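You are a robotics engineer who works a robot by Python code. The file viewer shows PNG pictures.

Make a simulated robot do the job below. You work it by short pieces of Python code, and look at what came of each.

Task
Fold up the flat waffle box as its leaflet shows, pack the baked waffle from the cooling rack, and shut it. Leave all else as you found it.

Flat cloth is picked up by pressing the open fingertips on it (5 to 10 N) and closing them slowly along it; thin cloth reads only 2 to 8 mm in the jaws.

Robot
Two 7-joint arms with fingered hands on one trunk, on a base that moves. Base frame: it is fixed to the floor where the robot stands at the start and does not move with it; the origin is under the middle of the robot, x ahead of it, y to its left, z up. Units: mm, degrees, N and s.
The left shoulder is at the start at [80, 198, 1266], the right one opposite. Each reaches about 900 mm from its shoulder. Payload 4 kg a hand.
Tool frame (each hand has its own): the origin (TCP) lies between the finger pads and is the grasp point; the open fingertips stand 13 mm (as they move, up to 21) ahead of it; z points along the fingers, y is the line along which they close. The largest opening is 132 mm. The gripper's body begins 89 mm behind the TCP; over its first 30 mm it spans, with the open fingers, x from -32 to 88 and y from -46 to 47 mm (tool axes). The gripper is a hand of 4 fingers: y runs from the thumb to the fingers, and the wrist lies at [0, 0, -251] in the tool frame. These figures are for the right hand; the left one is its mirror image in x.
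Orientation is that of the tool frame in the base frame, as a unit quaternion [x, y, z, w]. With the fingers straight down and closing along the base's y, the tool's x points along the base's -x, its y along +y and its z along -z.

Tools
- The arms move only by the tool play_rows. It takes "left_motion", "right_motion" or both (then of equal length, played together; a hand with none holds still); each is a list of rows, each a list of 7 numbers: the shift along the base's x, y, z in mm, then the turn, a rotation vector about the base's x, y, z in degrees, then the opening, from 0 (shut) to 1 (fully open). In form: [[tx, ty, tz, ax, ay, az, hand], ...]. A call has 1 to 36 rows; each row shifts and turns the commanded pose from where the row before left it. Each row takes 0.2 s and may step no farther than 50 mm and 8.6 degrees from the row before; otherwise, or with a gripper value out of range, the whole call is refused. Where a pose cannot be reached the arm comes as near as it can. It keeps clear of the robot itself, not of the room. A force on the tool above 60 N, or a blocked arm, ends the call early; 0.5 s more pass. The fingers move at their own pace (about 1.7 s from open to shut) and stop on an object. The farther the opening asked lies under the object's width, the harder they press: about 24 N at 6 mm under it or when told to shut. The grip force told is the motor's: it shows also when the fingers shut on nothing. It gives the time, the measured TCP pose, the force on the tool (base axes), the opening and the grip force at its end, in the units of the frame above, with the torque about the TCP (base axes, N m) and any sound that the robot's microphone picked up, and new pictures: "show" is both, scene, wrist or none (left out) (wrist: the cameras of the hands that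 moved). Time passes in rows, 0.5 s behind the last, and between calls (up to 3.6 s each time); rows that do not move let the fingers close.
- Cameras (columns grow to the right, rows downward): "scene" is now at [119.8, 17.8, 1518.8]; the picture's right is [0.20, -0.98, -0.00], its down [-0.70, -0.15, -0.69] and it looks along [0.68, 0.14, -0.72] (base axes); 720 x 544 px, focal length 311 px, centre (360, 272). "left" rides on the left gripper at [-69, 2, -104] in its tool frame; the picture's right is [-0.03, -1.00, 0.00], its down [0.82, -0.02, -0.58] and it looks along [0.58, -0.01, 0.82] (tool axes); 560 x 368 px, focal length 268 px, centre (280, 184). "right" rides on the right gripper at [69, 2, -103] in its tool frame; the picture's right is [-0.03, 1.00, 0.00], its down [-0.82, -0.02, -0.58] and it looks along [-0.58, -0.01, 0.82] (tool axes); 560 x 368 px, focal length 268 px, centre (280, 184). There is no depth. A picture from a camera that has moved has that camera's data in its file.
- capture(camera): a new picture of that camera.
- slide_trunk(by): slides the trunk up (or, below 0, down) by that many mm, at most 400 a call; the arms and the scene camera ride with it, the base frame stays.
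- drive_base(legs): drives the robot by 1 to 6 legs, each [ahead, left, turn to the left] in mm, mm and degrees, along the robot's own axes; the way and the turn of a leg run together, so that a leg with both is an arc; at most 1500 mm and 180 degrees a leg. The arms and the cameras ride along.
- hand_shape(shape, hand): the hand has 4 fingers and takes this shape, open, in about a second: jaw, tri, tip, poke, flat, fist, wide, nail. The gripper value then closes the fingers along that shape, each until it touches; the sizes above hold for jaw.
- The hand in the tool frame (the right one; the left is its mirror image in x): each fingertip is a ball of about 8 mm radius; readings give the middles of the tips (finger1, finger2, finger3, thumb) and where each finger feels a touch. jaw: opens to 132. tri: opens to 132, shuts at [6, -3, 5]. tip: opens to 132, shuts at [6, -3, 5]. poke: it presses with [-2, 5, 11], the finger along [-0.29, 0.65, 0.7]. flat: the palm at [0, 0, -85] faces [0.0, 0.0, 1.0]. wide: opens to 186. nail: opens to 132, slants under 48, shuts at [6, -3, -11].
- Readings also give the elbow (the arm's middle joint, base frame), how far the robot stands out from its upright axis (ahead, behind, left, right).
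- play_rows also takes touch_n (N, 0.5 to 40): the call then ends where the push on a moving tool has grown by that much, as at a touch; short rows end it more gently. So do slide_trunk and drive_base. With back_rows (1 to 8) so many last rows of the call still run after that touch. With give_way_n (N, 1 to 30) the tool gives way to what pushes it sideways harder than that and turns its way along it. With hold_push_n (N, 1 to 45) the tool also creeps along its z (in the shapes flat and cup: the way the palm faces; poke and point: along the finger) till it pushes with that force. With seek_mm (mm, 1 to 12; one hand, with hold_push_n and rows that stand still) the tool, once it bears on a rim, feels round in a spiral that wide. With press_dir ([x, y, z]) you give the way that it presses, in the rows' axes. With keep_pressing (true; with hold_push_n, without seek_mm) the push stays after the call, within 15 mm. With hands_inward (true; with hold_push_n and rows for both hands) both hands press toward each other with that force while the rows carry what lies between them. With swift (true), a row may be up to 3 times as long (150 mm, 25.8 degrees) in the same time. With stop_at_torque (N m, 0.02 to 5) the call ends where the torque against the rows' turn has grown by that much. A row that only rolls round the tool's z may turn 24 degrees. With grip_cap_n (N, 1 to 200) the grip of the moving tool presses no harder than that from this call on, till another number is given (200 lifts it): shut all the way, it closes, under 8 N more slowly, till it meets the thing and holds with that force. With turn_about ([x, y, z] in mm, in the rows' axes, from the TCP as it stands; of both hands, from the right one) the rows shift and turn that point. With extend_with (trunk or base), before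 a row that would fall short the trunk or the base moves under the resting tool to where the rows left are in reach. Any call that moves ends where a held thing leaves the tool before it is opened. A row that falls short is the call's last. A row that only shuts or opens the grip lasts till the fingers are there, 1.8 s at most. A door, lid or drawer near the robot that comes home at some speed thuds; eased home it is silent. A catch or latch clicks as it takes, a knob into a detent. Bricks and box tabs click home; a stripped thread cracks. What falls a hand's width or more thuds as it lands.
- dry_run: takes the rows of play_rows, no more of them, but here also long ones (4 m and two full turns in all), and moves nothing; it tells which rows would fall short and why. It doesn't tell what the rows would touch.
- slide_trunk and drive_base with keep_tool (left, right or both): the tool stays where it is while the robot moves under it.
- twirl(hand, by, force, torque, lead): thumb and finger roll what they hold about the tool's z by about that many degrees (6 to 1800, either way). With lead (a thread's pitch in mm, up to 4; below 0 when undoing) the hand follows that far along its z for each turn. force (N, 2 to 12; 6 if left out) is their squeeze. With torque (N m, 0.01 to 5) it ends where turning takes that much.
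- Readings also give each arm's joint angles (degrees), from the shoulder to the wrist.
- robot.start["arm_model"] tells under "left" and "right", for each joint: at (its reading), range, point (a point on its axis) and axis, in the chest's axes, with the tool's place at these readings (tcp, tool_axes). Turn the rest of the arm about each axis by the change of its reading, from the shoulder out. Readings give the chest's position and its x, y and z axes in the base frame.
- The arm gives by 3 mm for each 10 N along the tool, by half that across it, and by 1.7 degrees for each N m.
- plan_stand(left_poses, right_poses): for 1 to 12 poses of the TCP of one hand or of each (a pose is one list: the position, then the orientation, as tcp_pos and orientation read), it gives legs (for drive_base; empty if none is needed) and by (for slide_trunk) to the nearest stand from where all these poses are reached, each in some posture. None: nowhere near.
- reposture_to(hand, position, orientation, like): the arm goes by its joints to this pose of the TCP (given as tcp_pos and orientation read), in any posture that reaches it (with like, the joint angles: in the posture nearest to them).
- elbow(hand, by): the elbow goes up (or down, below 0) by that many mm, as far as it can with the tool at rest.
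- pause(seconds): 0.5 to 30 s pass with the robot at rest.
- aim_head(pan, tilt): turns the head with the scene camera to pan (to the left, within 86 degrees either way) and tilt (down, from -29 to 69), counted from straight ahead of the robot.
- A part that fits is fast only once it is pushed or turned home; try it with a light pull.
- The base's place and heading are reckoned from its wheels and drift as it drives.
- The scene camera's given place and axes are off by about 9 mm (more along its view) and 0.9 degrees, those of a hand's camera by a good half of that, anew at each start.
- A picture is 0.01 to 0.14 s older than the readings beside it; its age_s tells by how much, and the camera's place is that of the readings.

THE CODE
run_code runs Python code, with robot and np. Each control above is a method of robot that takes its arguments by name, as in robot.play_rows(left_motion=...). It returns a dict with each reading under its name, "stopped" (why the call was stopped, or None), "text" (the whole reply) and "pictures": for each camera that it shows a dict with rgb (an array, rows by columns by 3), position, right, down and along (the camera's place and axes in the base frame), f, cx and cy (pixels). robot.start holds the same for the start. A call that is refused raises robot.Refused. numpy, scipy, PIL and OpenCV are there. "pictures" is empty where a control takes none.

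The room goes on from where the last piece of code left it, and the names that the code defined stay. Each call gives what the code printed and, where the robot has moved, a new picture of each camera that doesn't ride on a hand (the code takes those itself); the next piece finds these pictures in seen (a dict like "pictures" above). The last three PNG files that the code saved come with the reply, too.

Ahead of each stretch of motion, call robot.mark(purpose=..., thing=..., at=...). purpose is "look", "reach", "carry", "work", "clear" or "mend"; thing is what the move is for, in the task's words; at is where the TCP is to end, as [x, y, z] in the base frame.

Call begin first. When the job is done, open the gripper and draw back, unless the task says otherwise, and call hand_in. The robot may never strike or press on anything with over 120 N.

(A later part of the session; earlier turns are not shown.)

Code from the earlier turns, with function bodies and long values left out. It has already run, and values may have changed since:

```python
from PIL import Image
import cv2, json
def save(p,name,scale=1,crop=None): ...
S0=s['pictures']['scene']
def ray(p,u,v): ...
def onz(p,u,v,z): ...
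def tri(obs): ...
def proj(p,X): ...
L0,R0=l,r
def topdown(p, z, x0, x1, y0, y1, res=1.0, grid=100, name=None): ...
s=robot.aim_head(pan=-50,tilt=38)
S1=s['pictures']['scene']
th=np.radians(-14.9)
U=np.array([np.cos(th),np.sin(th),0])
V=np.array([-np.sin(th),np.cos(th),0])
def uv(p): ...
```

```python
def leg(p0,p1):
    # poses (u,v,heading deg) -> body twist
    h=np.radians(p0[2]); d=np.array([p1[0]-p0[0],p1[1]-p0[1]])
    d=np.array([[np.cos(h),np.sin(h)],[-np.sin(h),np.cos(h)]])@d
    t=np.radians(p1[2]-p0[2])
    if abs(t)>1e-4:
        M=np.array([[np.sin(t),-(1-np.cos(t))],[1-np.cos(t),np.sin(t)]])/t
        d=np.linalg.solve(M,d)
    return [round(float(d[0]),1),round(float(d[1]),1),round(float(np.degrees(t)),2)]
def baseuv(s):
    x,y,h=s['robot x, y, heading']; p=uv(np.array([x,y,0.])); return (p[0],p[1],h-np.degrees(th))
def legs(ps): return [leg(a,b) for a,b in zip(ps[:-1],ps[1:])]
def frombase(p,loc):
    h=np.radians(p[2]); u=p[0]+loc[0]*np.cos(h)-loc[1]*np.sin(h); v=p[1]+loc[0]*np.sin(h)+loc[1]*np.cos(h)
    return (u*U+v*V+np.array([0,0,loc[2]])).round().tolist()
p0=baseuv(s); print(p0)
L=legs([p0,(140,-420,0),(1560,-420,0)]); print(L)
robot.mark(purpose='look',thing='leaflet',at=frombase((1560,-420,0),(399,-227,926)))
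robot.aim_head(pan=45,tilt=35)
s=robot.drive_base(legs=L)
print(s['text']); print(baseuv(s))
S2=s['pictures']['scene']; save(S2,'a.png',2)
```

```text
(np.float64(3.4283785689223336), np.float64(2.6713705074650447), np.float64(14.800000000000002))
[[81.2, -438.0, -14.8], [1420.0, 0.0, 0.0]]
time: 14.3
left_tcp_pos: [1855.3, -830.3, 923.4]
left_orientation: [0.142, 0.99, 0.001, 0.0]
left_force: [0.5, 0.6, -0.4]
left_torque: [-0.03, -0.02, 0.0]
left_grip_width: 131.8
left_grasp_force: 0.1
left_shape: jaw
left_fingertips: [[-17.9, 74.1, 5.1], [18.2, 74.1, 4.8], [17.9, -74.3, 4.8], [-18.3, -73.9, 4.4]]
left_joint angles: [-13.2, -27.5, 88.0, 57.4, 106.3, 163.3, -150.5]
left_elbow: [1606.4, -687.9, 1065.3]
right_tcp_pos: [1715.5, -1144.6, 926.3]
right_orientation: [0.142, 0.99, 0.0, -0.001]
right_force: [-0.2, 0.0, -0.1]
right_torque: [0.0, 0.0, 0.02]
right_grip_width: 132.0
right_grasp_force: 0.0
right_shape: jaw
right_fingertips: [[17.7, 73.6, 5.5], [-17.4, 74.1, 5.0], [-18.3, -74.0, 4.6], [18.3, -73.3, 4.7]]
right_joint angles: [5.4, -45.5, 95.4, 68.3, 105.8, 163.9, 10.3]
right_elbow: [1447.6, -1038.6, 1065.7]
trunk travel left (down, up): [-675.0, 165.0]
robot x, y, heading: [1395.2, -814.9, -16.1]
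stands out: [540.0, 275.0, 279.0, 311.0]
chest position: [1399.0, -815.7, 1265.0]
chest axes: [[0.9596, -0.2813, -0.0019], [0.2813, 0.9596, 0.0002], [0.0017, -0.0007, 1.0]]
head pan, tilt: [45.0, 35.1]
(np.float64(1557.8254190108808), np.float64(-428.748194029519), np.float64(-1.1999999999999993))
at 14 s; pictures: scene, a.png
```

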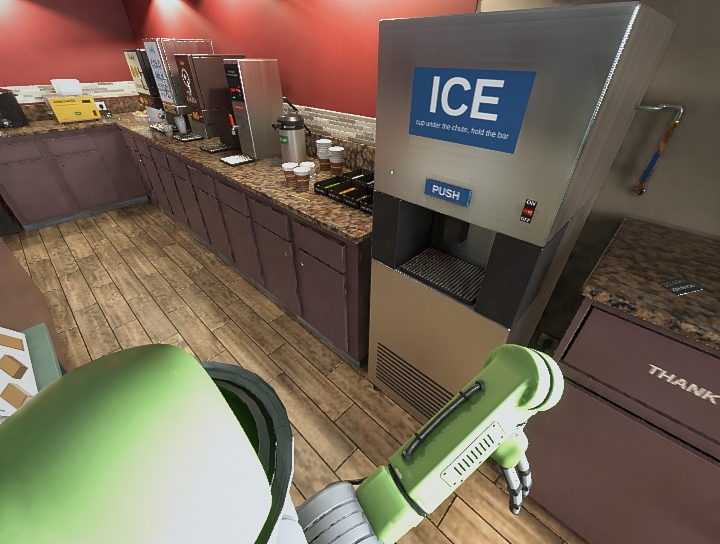

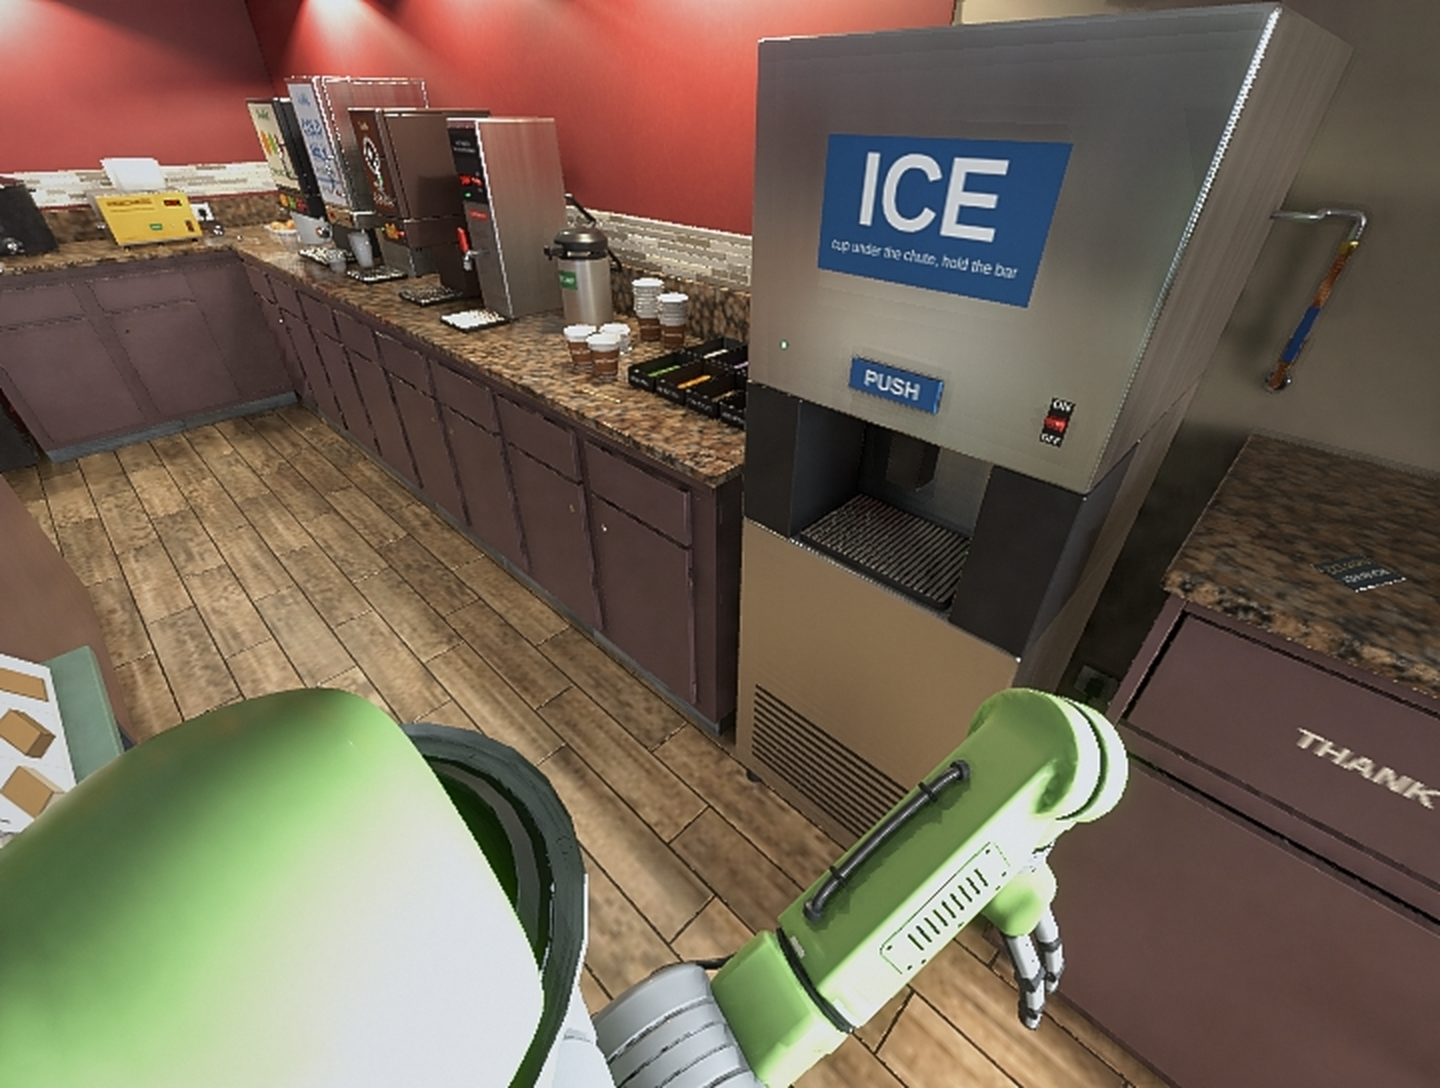

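```python
print('ice foot',uv(onz(S2,377,389,0)),'counter foot',uv(onz(S2,360,367,0)),uv(onz(S2,150,200,0)))
print('counter corner',tri([(S2,357,240),(S0,468,86)]))
print('ice corner',tri([(S2,372,259),(S1,63,176)]),tri([(S2,510,330),(S1,172,159)]))
for o in ([(S2,357,240),(S0,468,86)],[(S2,372,259),(S1,63,176)],[(S2,510,330),(S1,172,159)]): print(uv(tri(o)[0]))
print('table far left',uv(onz(S2,44,323,765)))
```

```text
ice foot [2485.1  293.9    0. ] counter foot [2527.6  465.7   -0. ] [2551.3 4206.     0. ]
counter corner (array([2516.1, -211.5,  895.2]), [2.3, 2.3])
ice corner (array([2451.7, -312.3,  875.1]), [9.3, 9.3]) (array([2298.6, -844. ,  873.2]), [7.0, 7.0])
[2485.8  442.5  895.2]
[2449.5  328.6  875.1]
[2438.3 -224.6  873.2]
table far left [1470.2  985.7  765. ]
at 14 s; pictures: none, as the robot has not moved
```

```python
p0=baseuv(s)
L=legs([p0,(1860,-110,90),(1860,300,110),(1900,540,170)]); print(L)
robot.mark(purpose='look',thing='leaflet',at=frombase((1900,540,170),(399,-227,926)))
robot.aim_head(pan=-9,tilt=50)
s=robot.drive_base(legs=L)
print(s['stopped'],baseuv(s))
S3=s['pictures']['scene']; save(S3,'a.png',5,(240,170,480,370))
R3=robot.capture(camera='right')['pictures']['right']; save(R3,'r.png',2)
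```

```text
[[488.9, 18.2, 91.2], [405.8, -71.6, 20.0], [129.5, -219.5, 60.0]]
None (np.float64(1904.1115793074075), np.float64(523.5120567355164), np.float64(169.5))
at 25 s; pictures: scene, a.png, r.png
```

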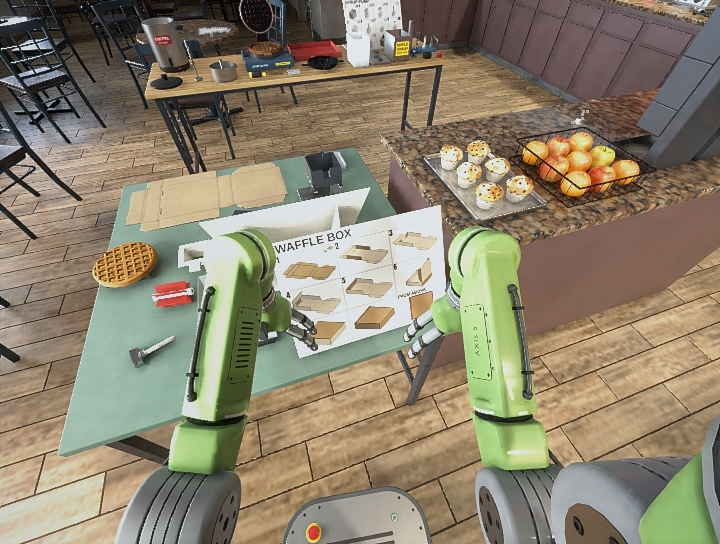

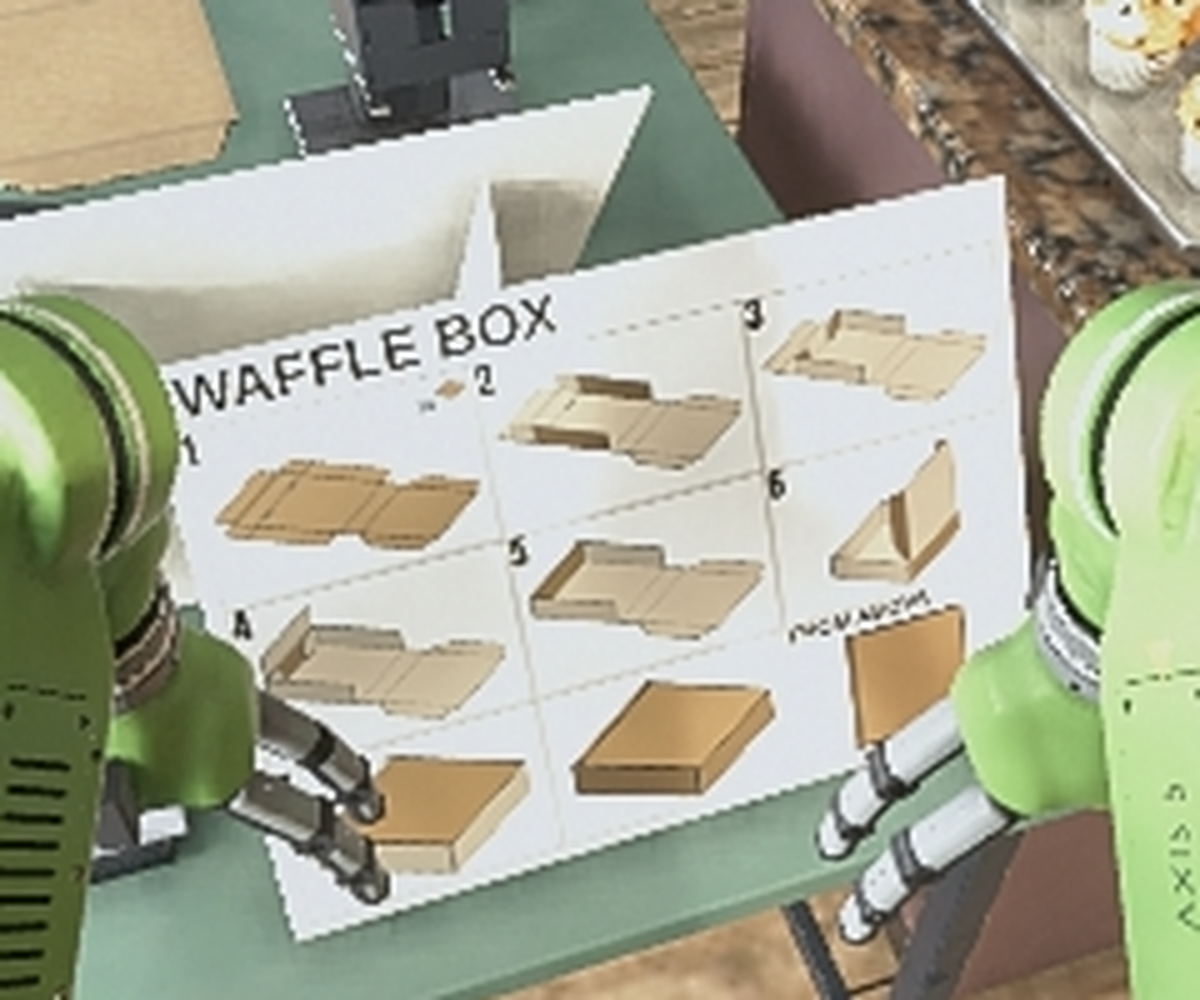

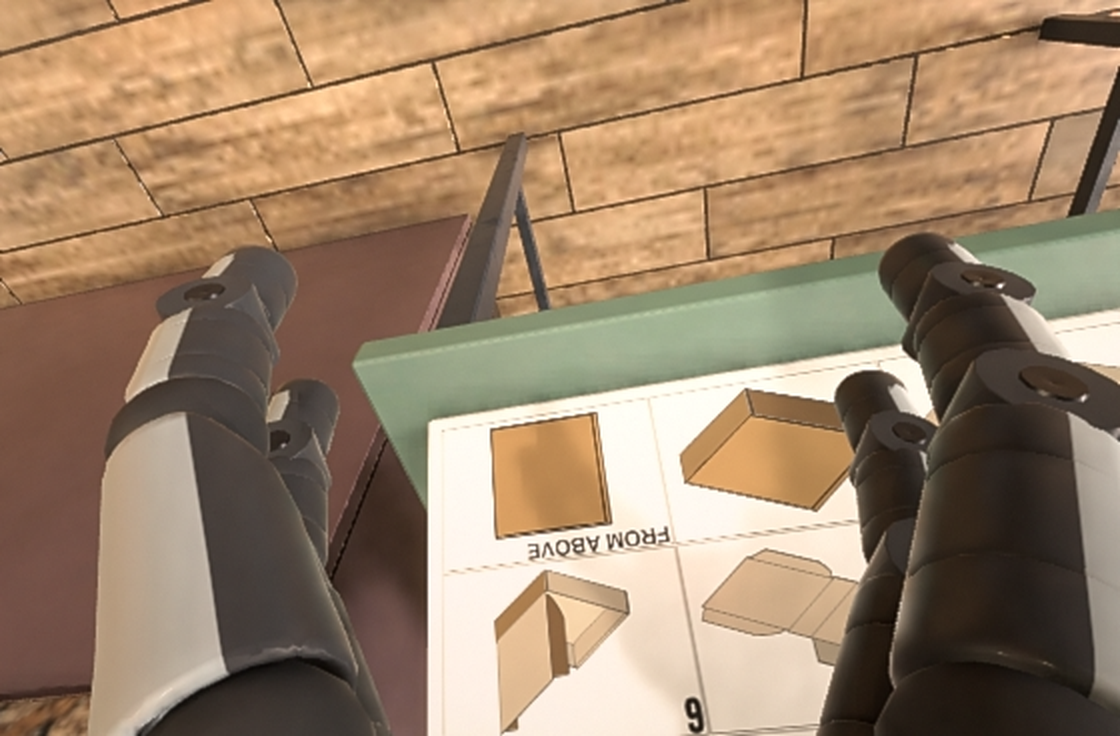

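```python
src=np.float32([[240+150/5,170+365/5],[240+1003/5,170+177/5],[240+1045/5,170+720/5],[240+298/5,170+942/5]])
dst=np.float32([[0,0],[1400,0],[1400,1000],[0,1000]])
acc=np.mean([robot.capture(camera='scene')['pictures']['scene']['rgb'].astype(float) for i in range(6)],0).astype(np.uint8)
H=cv2.getPerspectiveTransform(src-0.5,dst)
Image.fromarray(cv2.warpPerspective(acc,H,(1400,1000),flags=cv2.INTER_LANCZOS4)).save('a.png')
save(R3['rgb'][::-1,::-1],'b.png',5,(120,0,360,190))
save(acc,'c.png',4,(130,0,460,120))
```

```text
at 25 s; pictures: a.png, b.png, c.png
```

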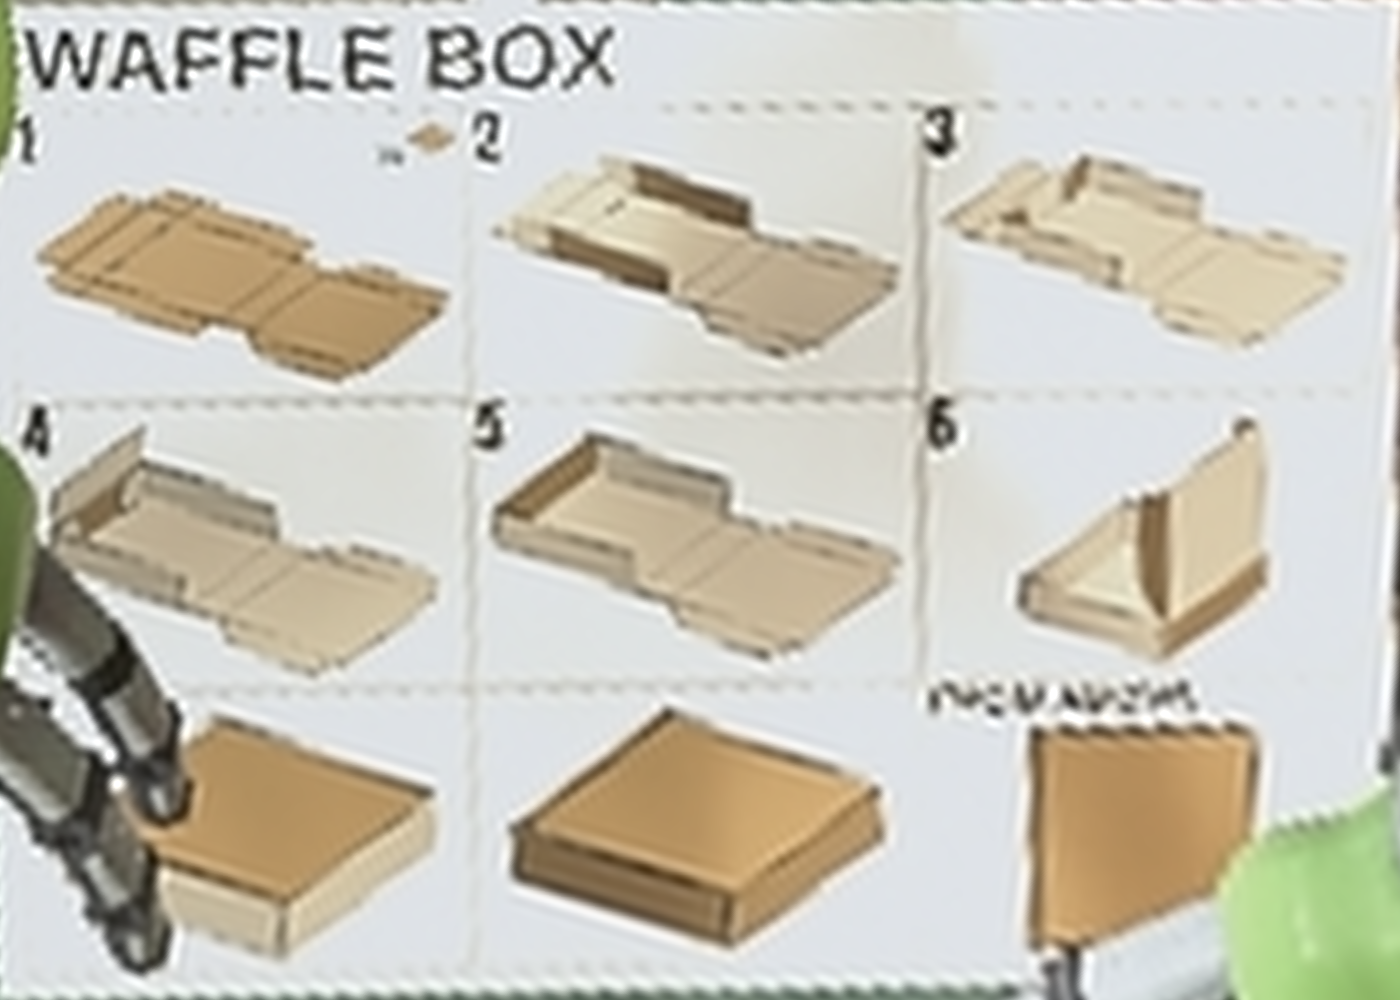

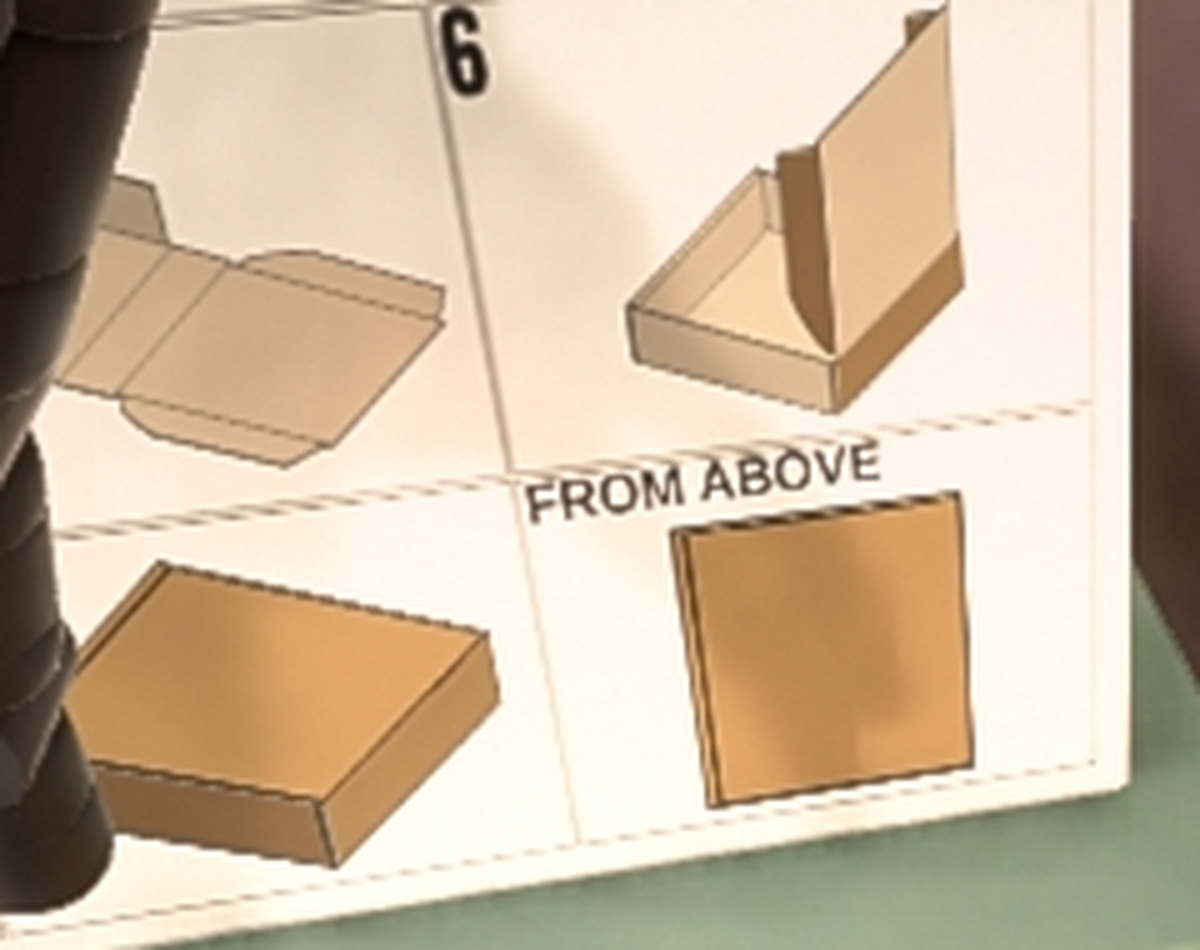

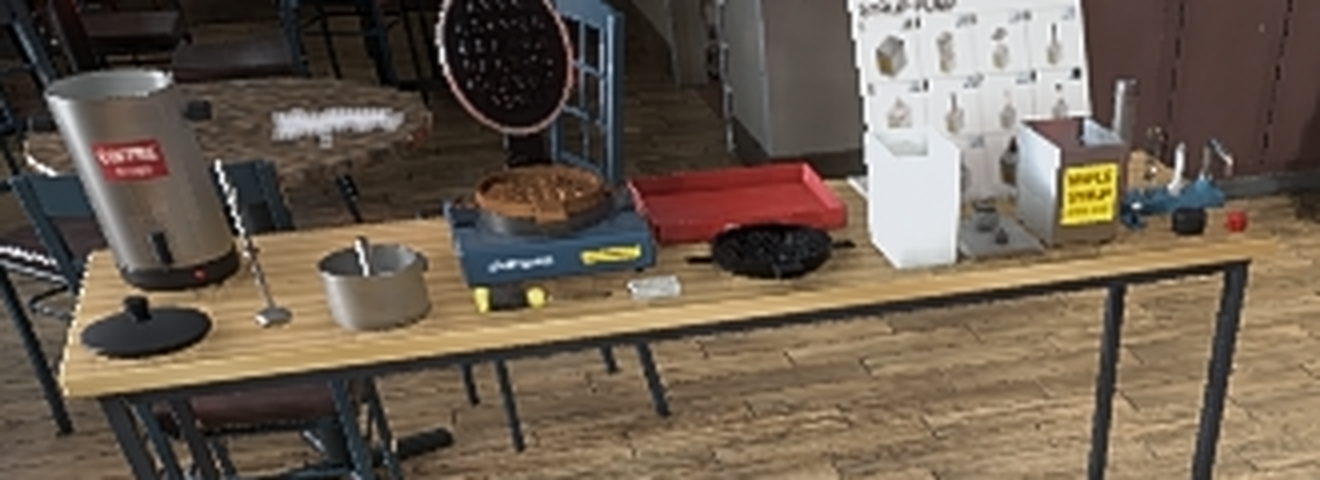

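```python
p0=baseuv(s)
L=legs([p0,(1930,300,160),(1850,-330,120),(1500,-430,90),(640,-360,90)]); print(L)
robot.mark(purpose='reach',thing='flat waffle box',at=frombase((640,-360,90),(399,-227,926)))
robot.aim_head(pan=0,tilt=55)
s=robot.drive_base(legs=L)
print(s['text'],baseuv(s))
S4=s['pictures']['scene']; save(S4,'a.png',3,(160,100,600,440))
R4=robot.capture(camera='right')['pictures']['right']; save(R4,'r.png',2)
L4=robot.capture(camera='left')['pictures']['left']; save(L4,'l.png',2)
```

```text
[[-83.9, 209.1, -9.5], [-350.8, 545.0, -40.0], [-6.1, 368.1, -30.0], [70.0, 860.0, 0.0]]
time: 38.1
left_tcp_pos: [545.5, -31.8, 924.6]
left_orientation: [-0.601, 0.799, 0.0, -0.001]
left_force: [0.3, -0.6, 0.8]
left_torque: [-0.03, 0.01, 0.0]
left_grip_width: 131.8
left_grasp_force: 0.0
left_shape: jaw
left_fingertips: [[-17.9, 74.1, 5.1], [18.2, 74.1, 4.8], [17.9, -74.3, 4.8], [-18.3, -73.9, 4.4]]
left_joint angles: [-13.2, -27.3, 87.9, 57.3, 106.4, 163.3, -150.5]
left_elbow: [404.7, -282.1, 1066.1]
right_tcp_pos: [859.8, -169.4, 927.0]
right_orientation: [-0.602, 0.799, 0.001, 0.0]
right_force: [-0.7, 0.4, 0.7]
right_torque: [-0.02, 0.0, 0.01]
right_grip_width: 132.0
right_grasp_force: 0.0
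right_shape: jaw
right_fingertips: [[17.7, 73.6, 5.5], [-17.4, 74.1, 5.0], [-18.3, -74.0, 4.6], [18.3, -73.3, 4.7]]
right_joint angles: [5.4, -45.3, 95.3, 68.1, 105.8, 163.9, 10.3]
right_elbow: [754.6, -437.2, 1068.5]
trunk travel left (down, up): [-675.0, 165.0]
robot x, y, heading: [527.4, -493.3, 74.0]
stands out: [540.0, 275.0, 278.0, 312.0]
chest position: [531.5, -488.9, 1265.1]
chest axes: [[0.2763, 0.9611, -0.0014], [-0.9611, 0.2763, 0.0012], [0.0016, 0.001, 1.0]]
head pan, tilt: [-0.1, 55.0] (np.float64(636.5103510972807), np.float64(-341.10148481942497), np.float64(88.9))
at 38 s; pictures: scene, a.png, r.png, l.png
```

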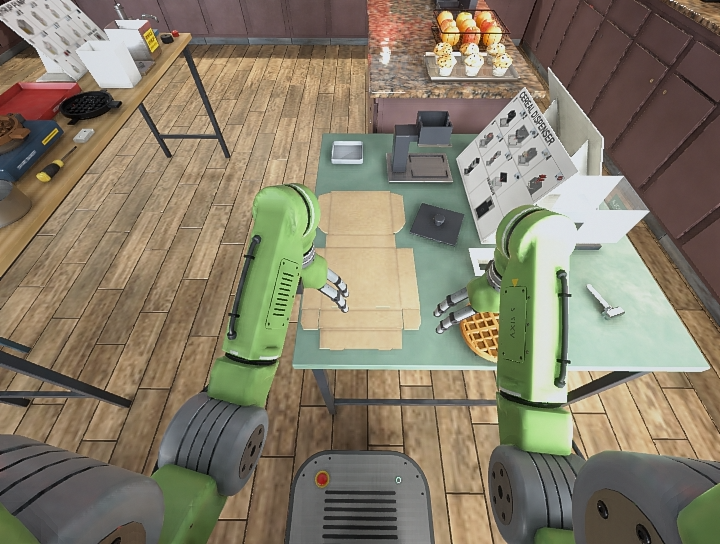

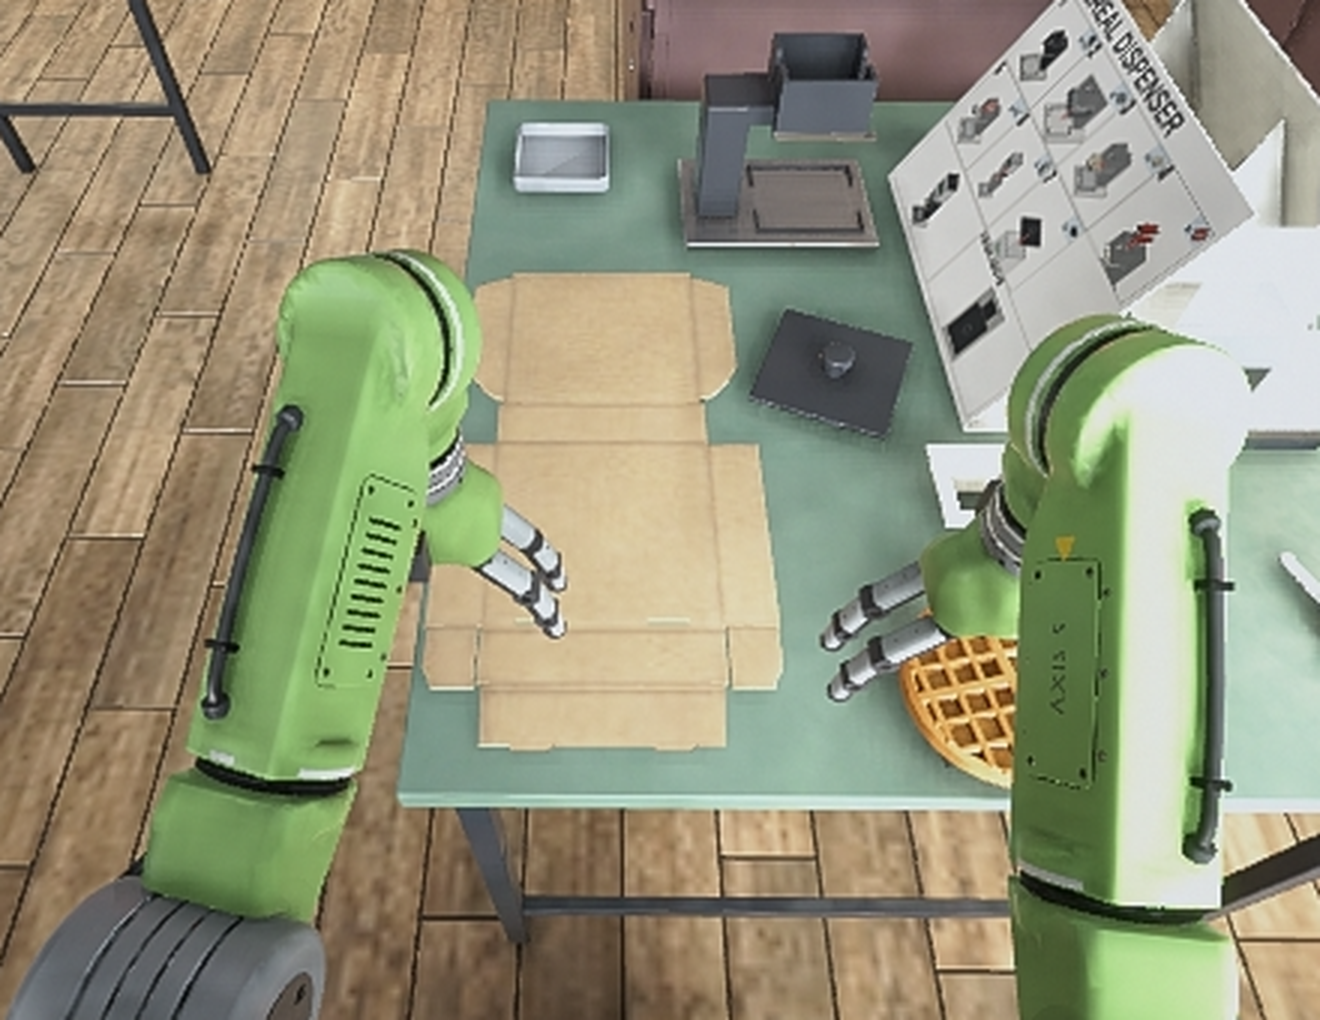

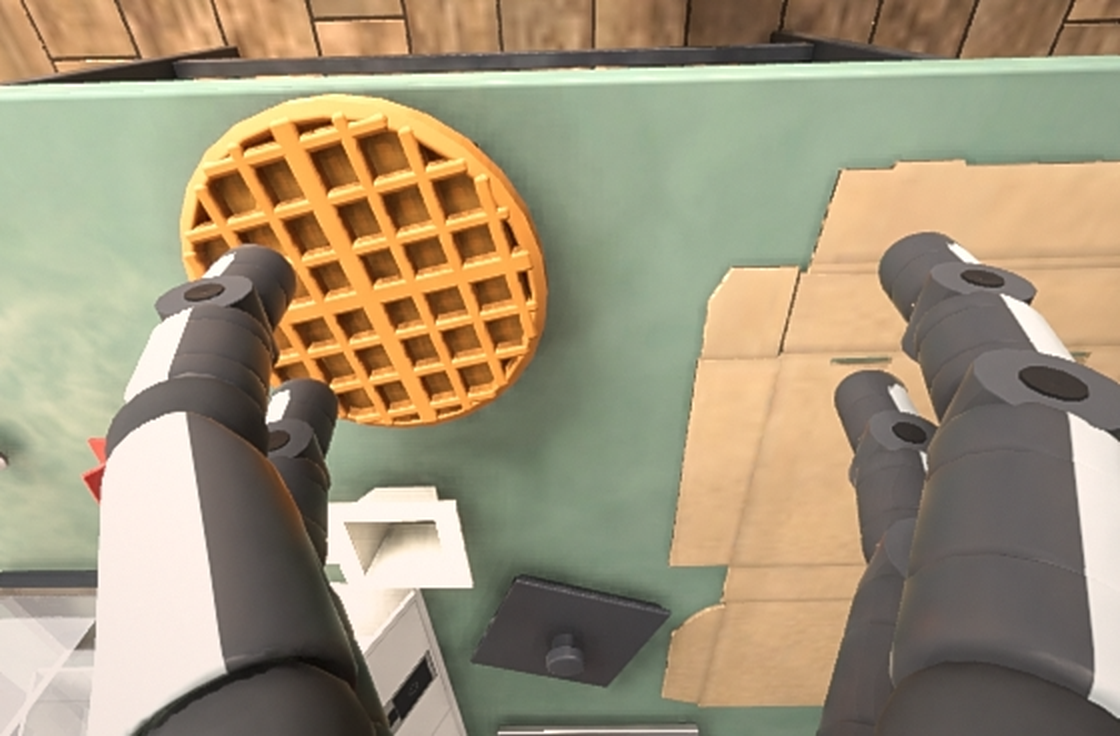

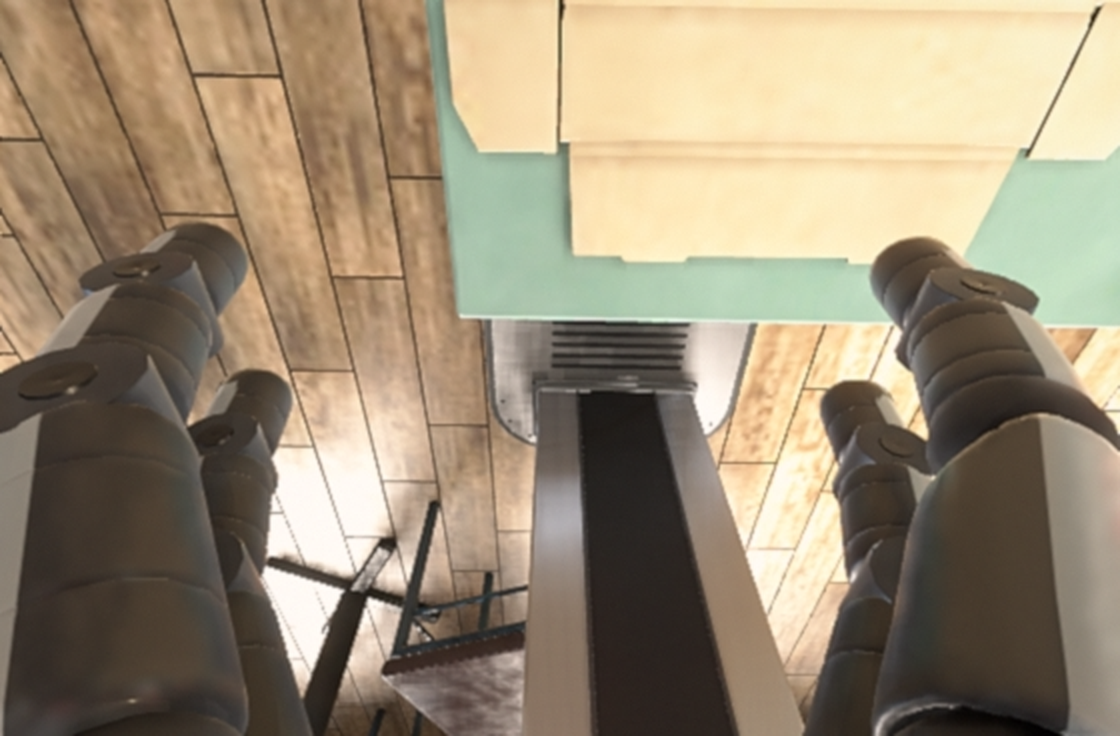

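```python
def s4(u,v): return (S4,160+u/3,100+v/3)
def r4(u,v): return (R4,u/2,v/2)
def l4(u,v): return (L4,u/2,v/2)
P={'innerR':[s4(726,745),r4(840,170)],'innerL':[s4(479,745),l4(573,255)],
'earRo':[s4(776,688),r4(731,267),l4(1106,159)],'earRi':[s4(733,689),r4(798,267),l4(1029,158)],
'earRi2':[r4(798,267),l4(1029,158)],'earRo2':[r4(731,267),l4(1106,159)],
'tabR':[r4(965,160),l4(848,263)],'baseFR':[r4(781,354),l4(1096,9)],
'wallRrear':[s4(758,446),r4(670,565)],'lidFR':[s4(690,274),r4(702,706)],'tablecorner':[s4(401,794),l4(459,317)]}
for k,o in P.items():
    x,e=tri(o); print(k,uv(x),e)
def avgcap(c,n=6):
    ps=[robot.capture(camera=c)['pictures'][c] for i in range(n)]
    p=dict(ps[-1]); p['rgb']=np.mean([q['rgb'].astype(float) for q in ps],0).round().astype(np.uint8); return p
R4=avgcap('right');L4=avgcap('left');S4=avgcap('scene')
save(R4['rgb'],'r.png',5,(320,60,560,368)); save(L4,'l.png',4,(200,0,560,170)); save(S4,'a.png',6,(285,180,435,375))
```

```text
innerR [748.7  55.7 781.4] [3.6, 3.6]
innerL [544.8  64.2 759.9] [2.0, 2.0]
earRo [792.4 111.2 767.2] [7.6, 6.5, 4.7]
earRi [756.4 111.7 767.2] [7.3, 5.8, 4.5]
earRi2 [751.8 114.7 768.8] [2.5, 2.5]
earRo2 [787.3 113.8 768.6] [3.2, 3.2]
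tabR [685.   62.4 769.1] [1.7, 1.7]
baseFR [749.5 171.6 767.7] [3.1, 3.1]
wallRrear [806.5 353.5 785. ] [5.3, 5.3]
lidFR [756.1 611.1 780.3] [8.6, 8.6]
tablecorner [481.7  25.3 758.9] [4.0, 4.0]
at 38 s; pictures: r.png, l.png, a.png
```

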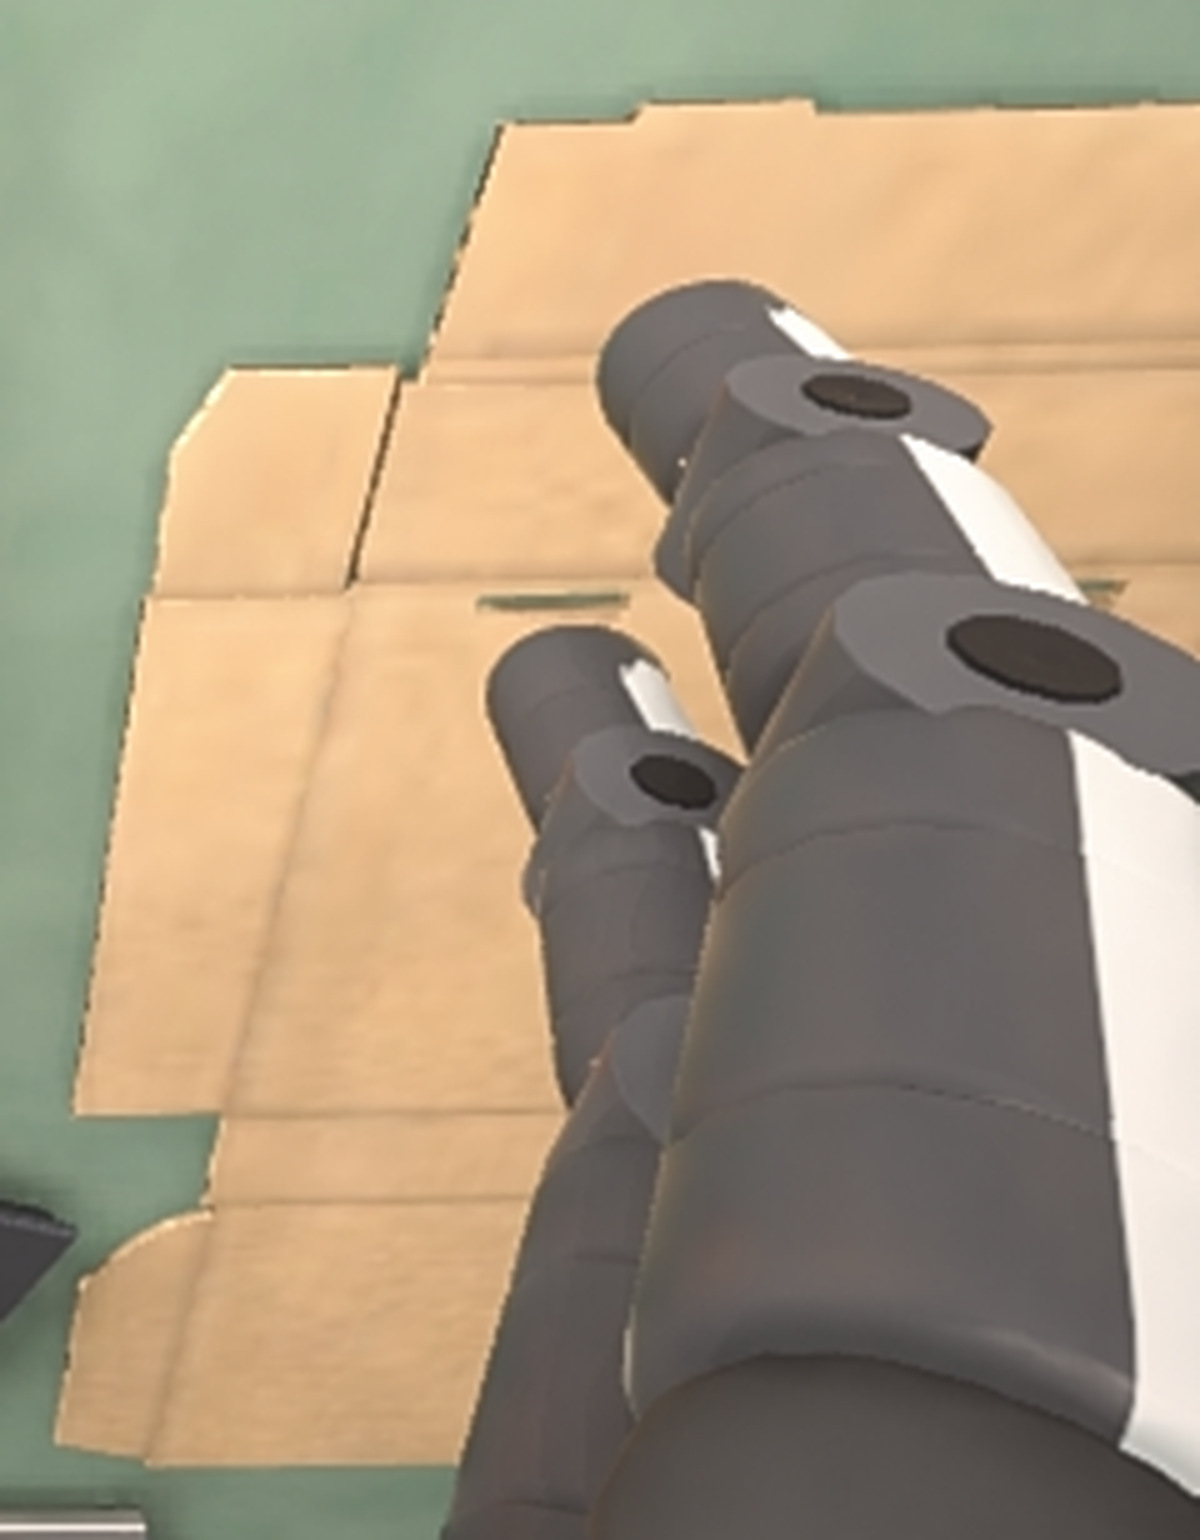

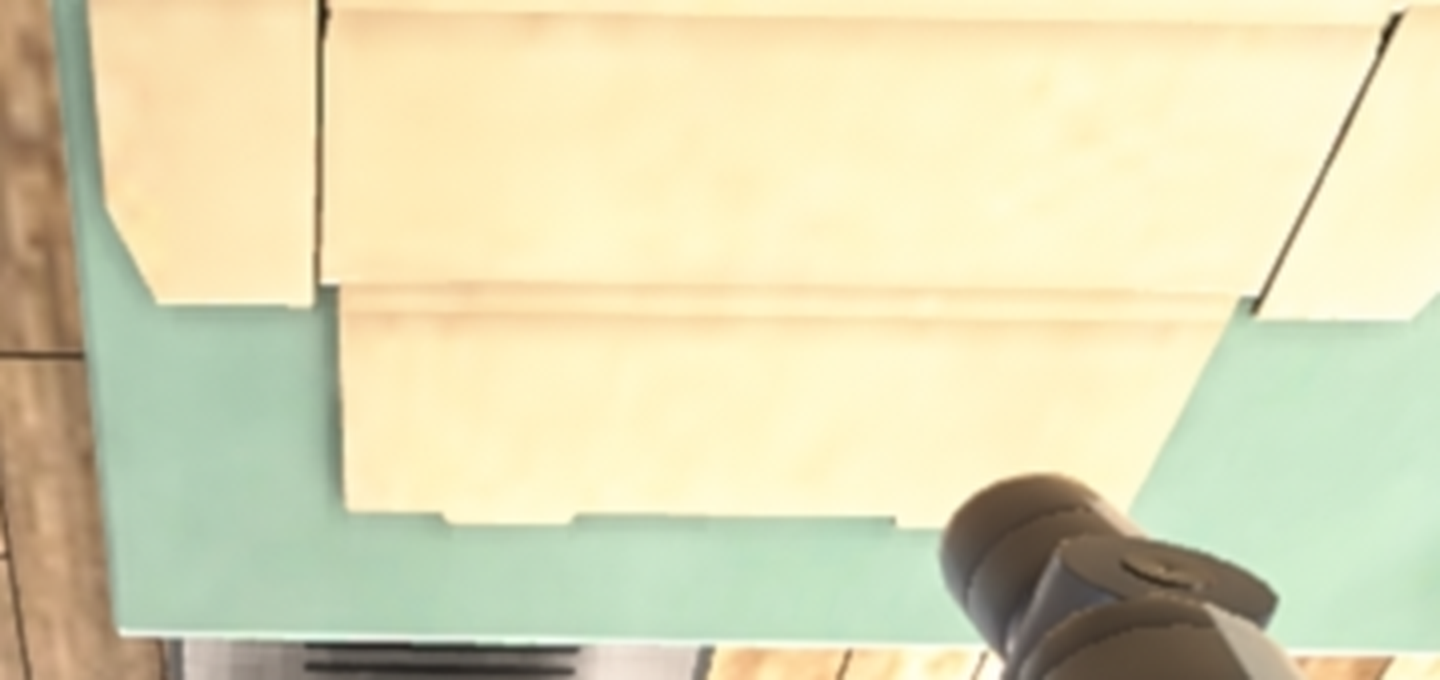

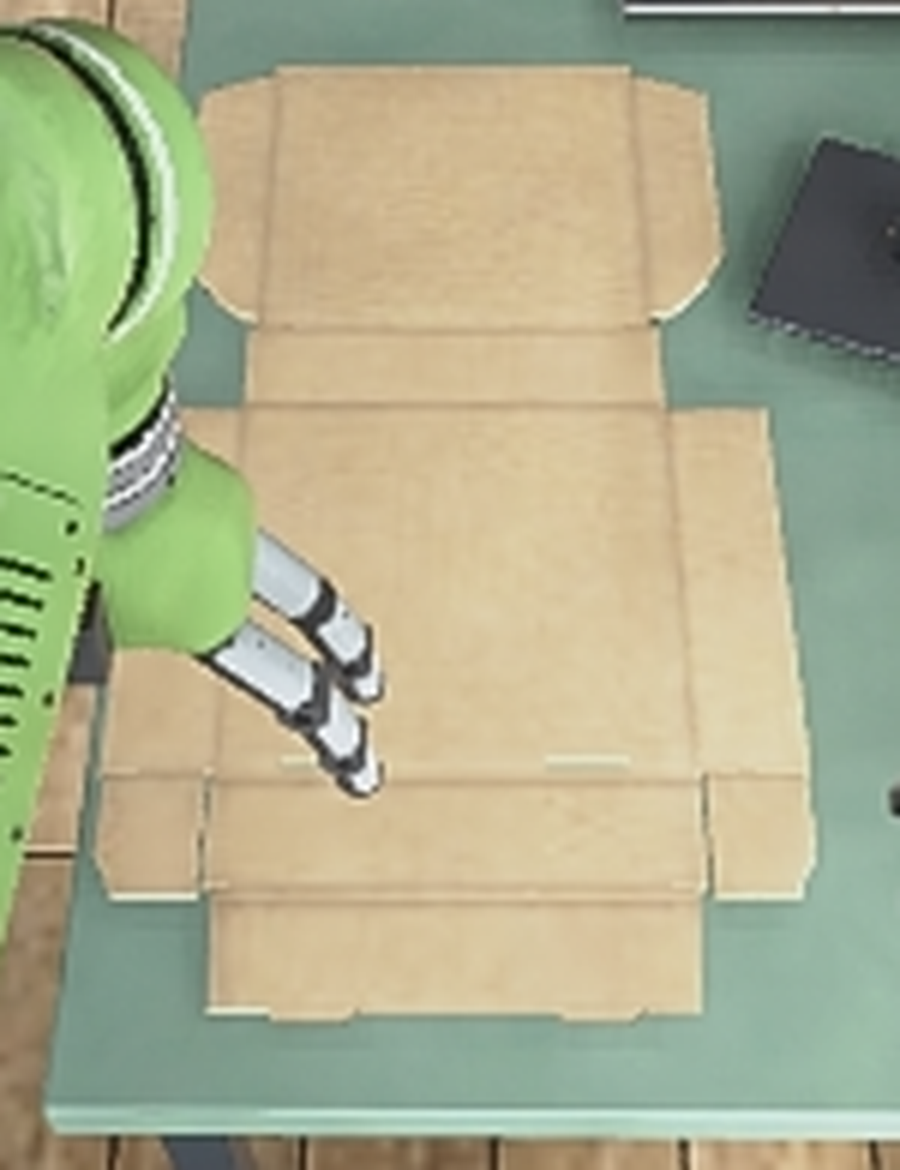

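```python
from scipy.optimize import least_squares
from scipy.spatial.transform import Rotation as Rot
# model in box frame: x toward lid (0 at base's front crease), y left, top surface z
def model(q):
    W,Lb,Hs,Hf,Hi,El,Hb,Ll,Wl,Fl,Wi,sp=q
    return dict(
     bFR=(0,-W/2),bFL=(0,W/2),bRR=(Lb,-W/2),bRL=(Lb,W/2),
     wFR=(0,-W/2-Hs),wFL=(0,W/2+Hs),wRR=(Lb,-W/2-Hs),
     eRi=(-El,-W/2-1.5),eLi=(-El,W/2+1.5),
     iR=(-Hf-sp-Hi,-Wi/2),iL=(-Hf-sp-Hi,Wi/2),iR0=(-Hf,-Wi/2),iL0=(-Hf,Wi/2),
     lFR=(Lb+Hb+Ll,-Wl/2),lFL=(Lb+Hb+Ll,Wl/2),lRR=(Lb+Hb,-Wl/2),lRL=(Lb+Hb,Wl/2))
def s6(u,v): return ('S',285+u/6,180+v/6)
def r5(u,v): return ('R',320+u/5,60+v/5)
def l4_(u,v): return ('L',200+u/4,v/4)
obs=[('bFR',s6(702,779)),('bFL',s6(213,777)),('bRR',s6(666,407)),('bRL',s6(243,404)),('wFR',s6(810,776)),('wFL',s6(102,774)),('wRR',s6(767,409)),
('eRi',s6(717,897)),('eLi',s6(196,895)),('iR',s6(702,1015)),('iL',s6(208,1012)),('lFR',s6(631,67)),('lFL',s6(276,67)),('lRR',s6(648,328)),('lRL',s6(260,326)),
('bFR',r5(356,584)),('bRR',r5(226,1115)),('wFR',r5(143,599)),('wRR',r5(76,1113)),('eRi',r5(397,368)),('iR',r5(499,124)),('iR0',r5(421,383)),('lFR',r5(148,1465)),('lRR',r5(213,1205)),
('bFL',l4_(326,9)),('bFR',l4_(1388,24)),('eLi',l4_(313,306)),('eRi',l4_(1256,317)),('iL',l4_(345,510)),('iL0',l4_(339,285)),('iR0',l4_(1239,296))]
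cams={'S':S4,'R':R4,'L':L4}
def corr(p,c):
    R0_=np.stack([p['right'],p['down'],p['along']],1); R1=R0_@Rot.from_rotvec(np.radians(c[3:6])).as_matrix()
    q=dict(p); q['position']=np.array(p['position'])+R0_@c[:3]; q['right'],q['down'],q['along']=R1.T; return q
def boxpt(x,xy):
    a=np.radians(x[3]); return np.array([x[0]+xy[0]*np.cos(a)-xy[1]*np.sin(a),x[1]+xy[0]*np.sin(a)+xy[1]*np.cos(a),x[2]])
def res(x):
    m=model(x[4:16]); cs={k:corr(cams[k],x[16+6*i:22+6*i]) for i,k in enumerate('SRL')}
    r=[]
    for n,(c,u,v) in obs: r+=list((proj(cs[c],boxpt(x,m[n]))-[u,v])/0.5)
    r+=list(x[16:22]/[5,5,7,.5,.5,.5])+list(x[22:34]/([3,3,4,.3,.3,.3]*2))+[(x[13]-45)/1,(x[15]-8)/1]
    return np.array(r)
c0=650*U+172*V
x0=np.r_[c0[0],c0[1],768,75,210,200,45,48,45,52,48,200,200,45,205,8,np.zeros(18)]
f=least_squares(res,x0); X=f.x
print(X[:4]); print(dict(zip('W,Lb,Hs,Hf,Hi,El,Hb,Ll,Wl,Fl,Wi,sp'.split(','),X[4:16].round(1)))); print(X[16:].reshape(3,6).round(2)); print(np.abs(f.fun).max(),f.fun.std())
print(np.sqrt(np.diag(np.linalg.inv(f.jac.T@f.jac)))[:8])
for (n,o),e in zip(obs,f.fun[:2*len(obs)].reshape(-1,2)): print(n,o[0],e*0.5,end='; ')
```

```text
[665.2   1.7 766.6  74.6]
{'W': np.float64(215.5), 'Lb': np.float64(210.2), 'Hs': np.float64(49.6), 'Hf': np.float64(52.2), 'Hi': np.float64(47.4), 'El': np.float64(56.8), 'Hb': np.float64(54.8), 'Ll': np.float64(203.9), 'Wl': np.float64(206.7), 'Fl': np.float64(45.0), 'Wi': np.float64(205.3), 'sp': np.float64(8.0)}
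[[-5.7 -3.3  8.2 -0.  -0.4 -0.6]
 [-2.9  0.1 -1.8 -0.3 -0.1  0. ]
 [-0.9  0.8  1.8  0.2 -0.2  0. ]]
2.941163693592671 0.9572995625635379
[2.3 2.7 3.8 0.2 2.  2.2 0.7 0.6]
bFR S [-0.5 -0.3]; bFL S [-0.2 -0. ]; bRR S [0.3 0.3]; bRL S [-0.1  0.7]; wFR S [0.2 0.2]; wFL S [-0.3  0.5]; wRR S [-0.3 -0.1]; eRi S [-0.7 -0.2]; eLi S [0.5 0.1]; iR S [ 0.8 -0.7]; iL S [-0.5 -0.2]; lFR S [-0.  -0.1]; lFL S [ 0.4 -0.1]; lRR S [ 0.7 -0.1]; lRL S [-0.4  0.2]; bFR R [-0.5  0.5]; bRR R [-0.3 -0.3]; wFR R [ 0.4 -1.2]; wRR R [-0.4  0.8]; eRi R [ 0.6 -0. ]; iR R [-1.1 -0.3]; iR0 R [1.  0.6]; lFR R [ 0.2 -0.2]; lRR R [0.3 0.2]; bFL L [-0.3  0.2]; bFR L [ 0.8 -0.2]; eLi L [ 0.6 -0.2]; eRi L [-0.4 -0.1]; iL L [-1.5  0.3]; iL0 L [1.3 0. ]; iR0 L [-0.8 -0.1];
at 38 s; pictures: none, as the robot has not moved
```

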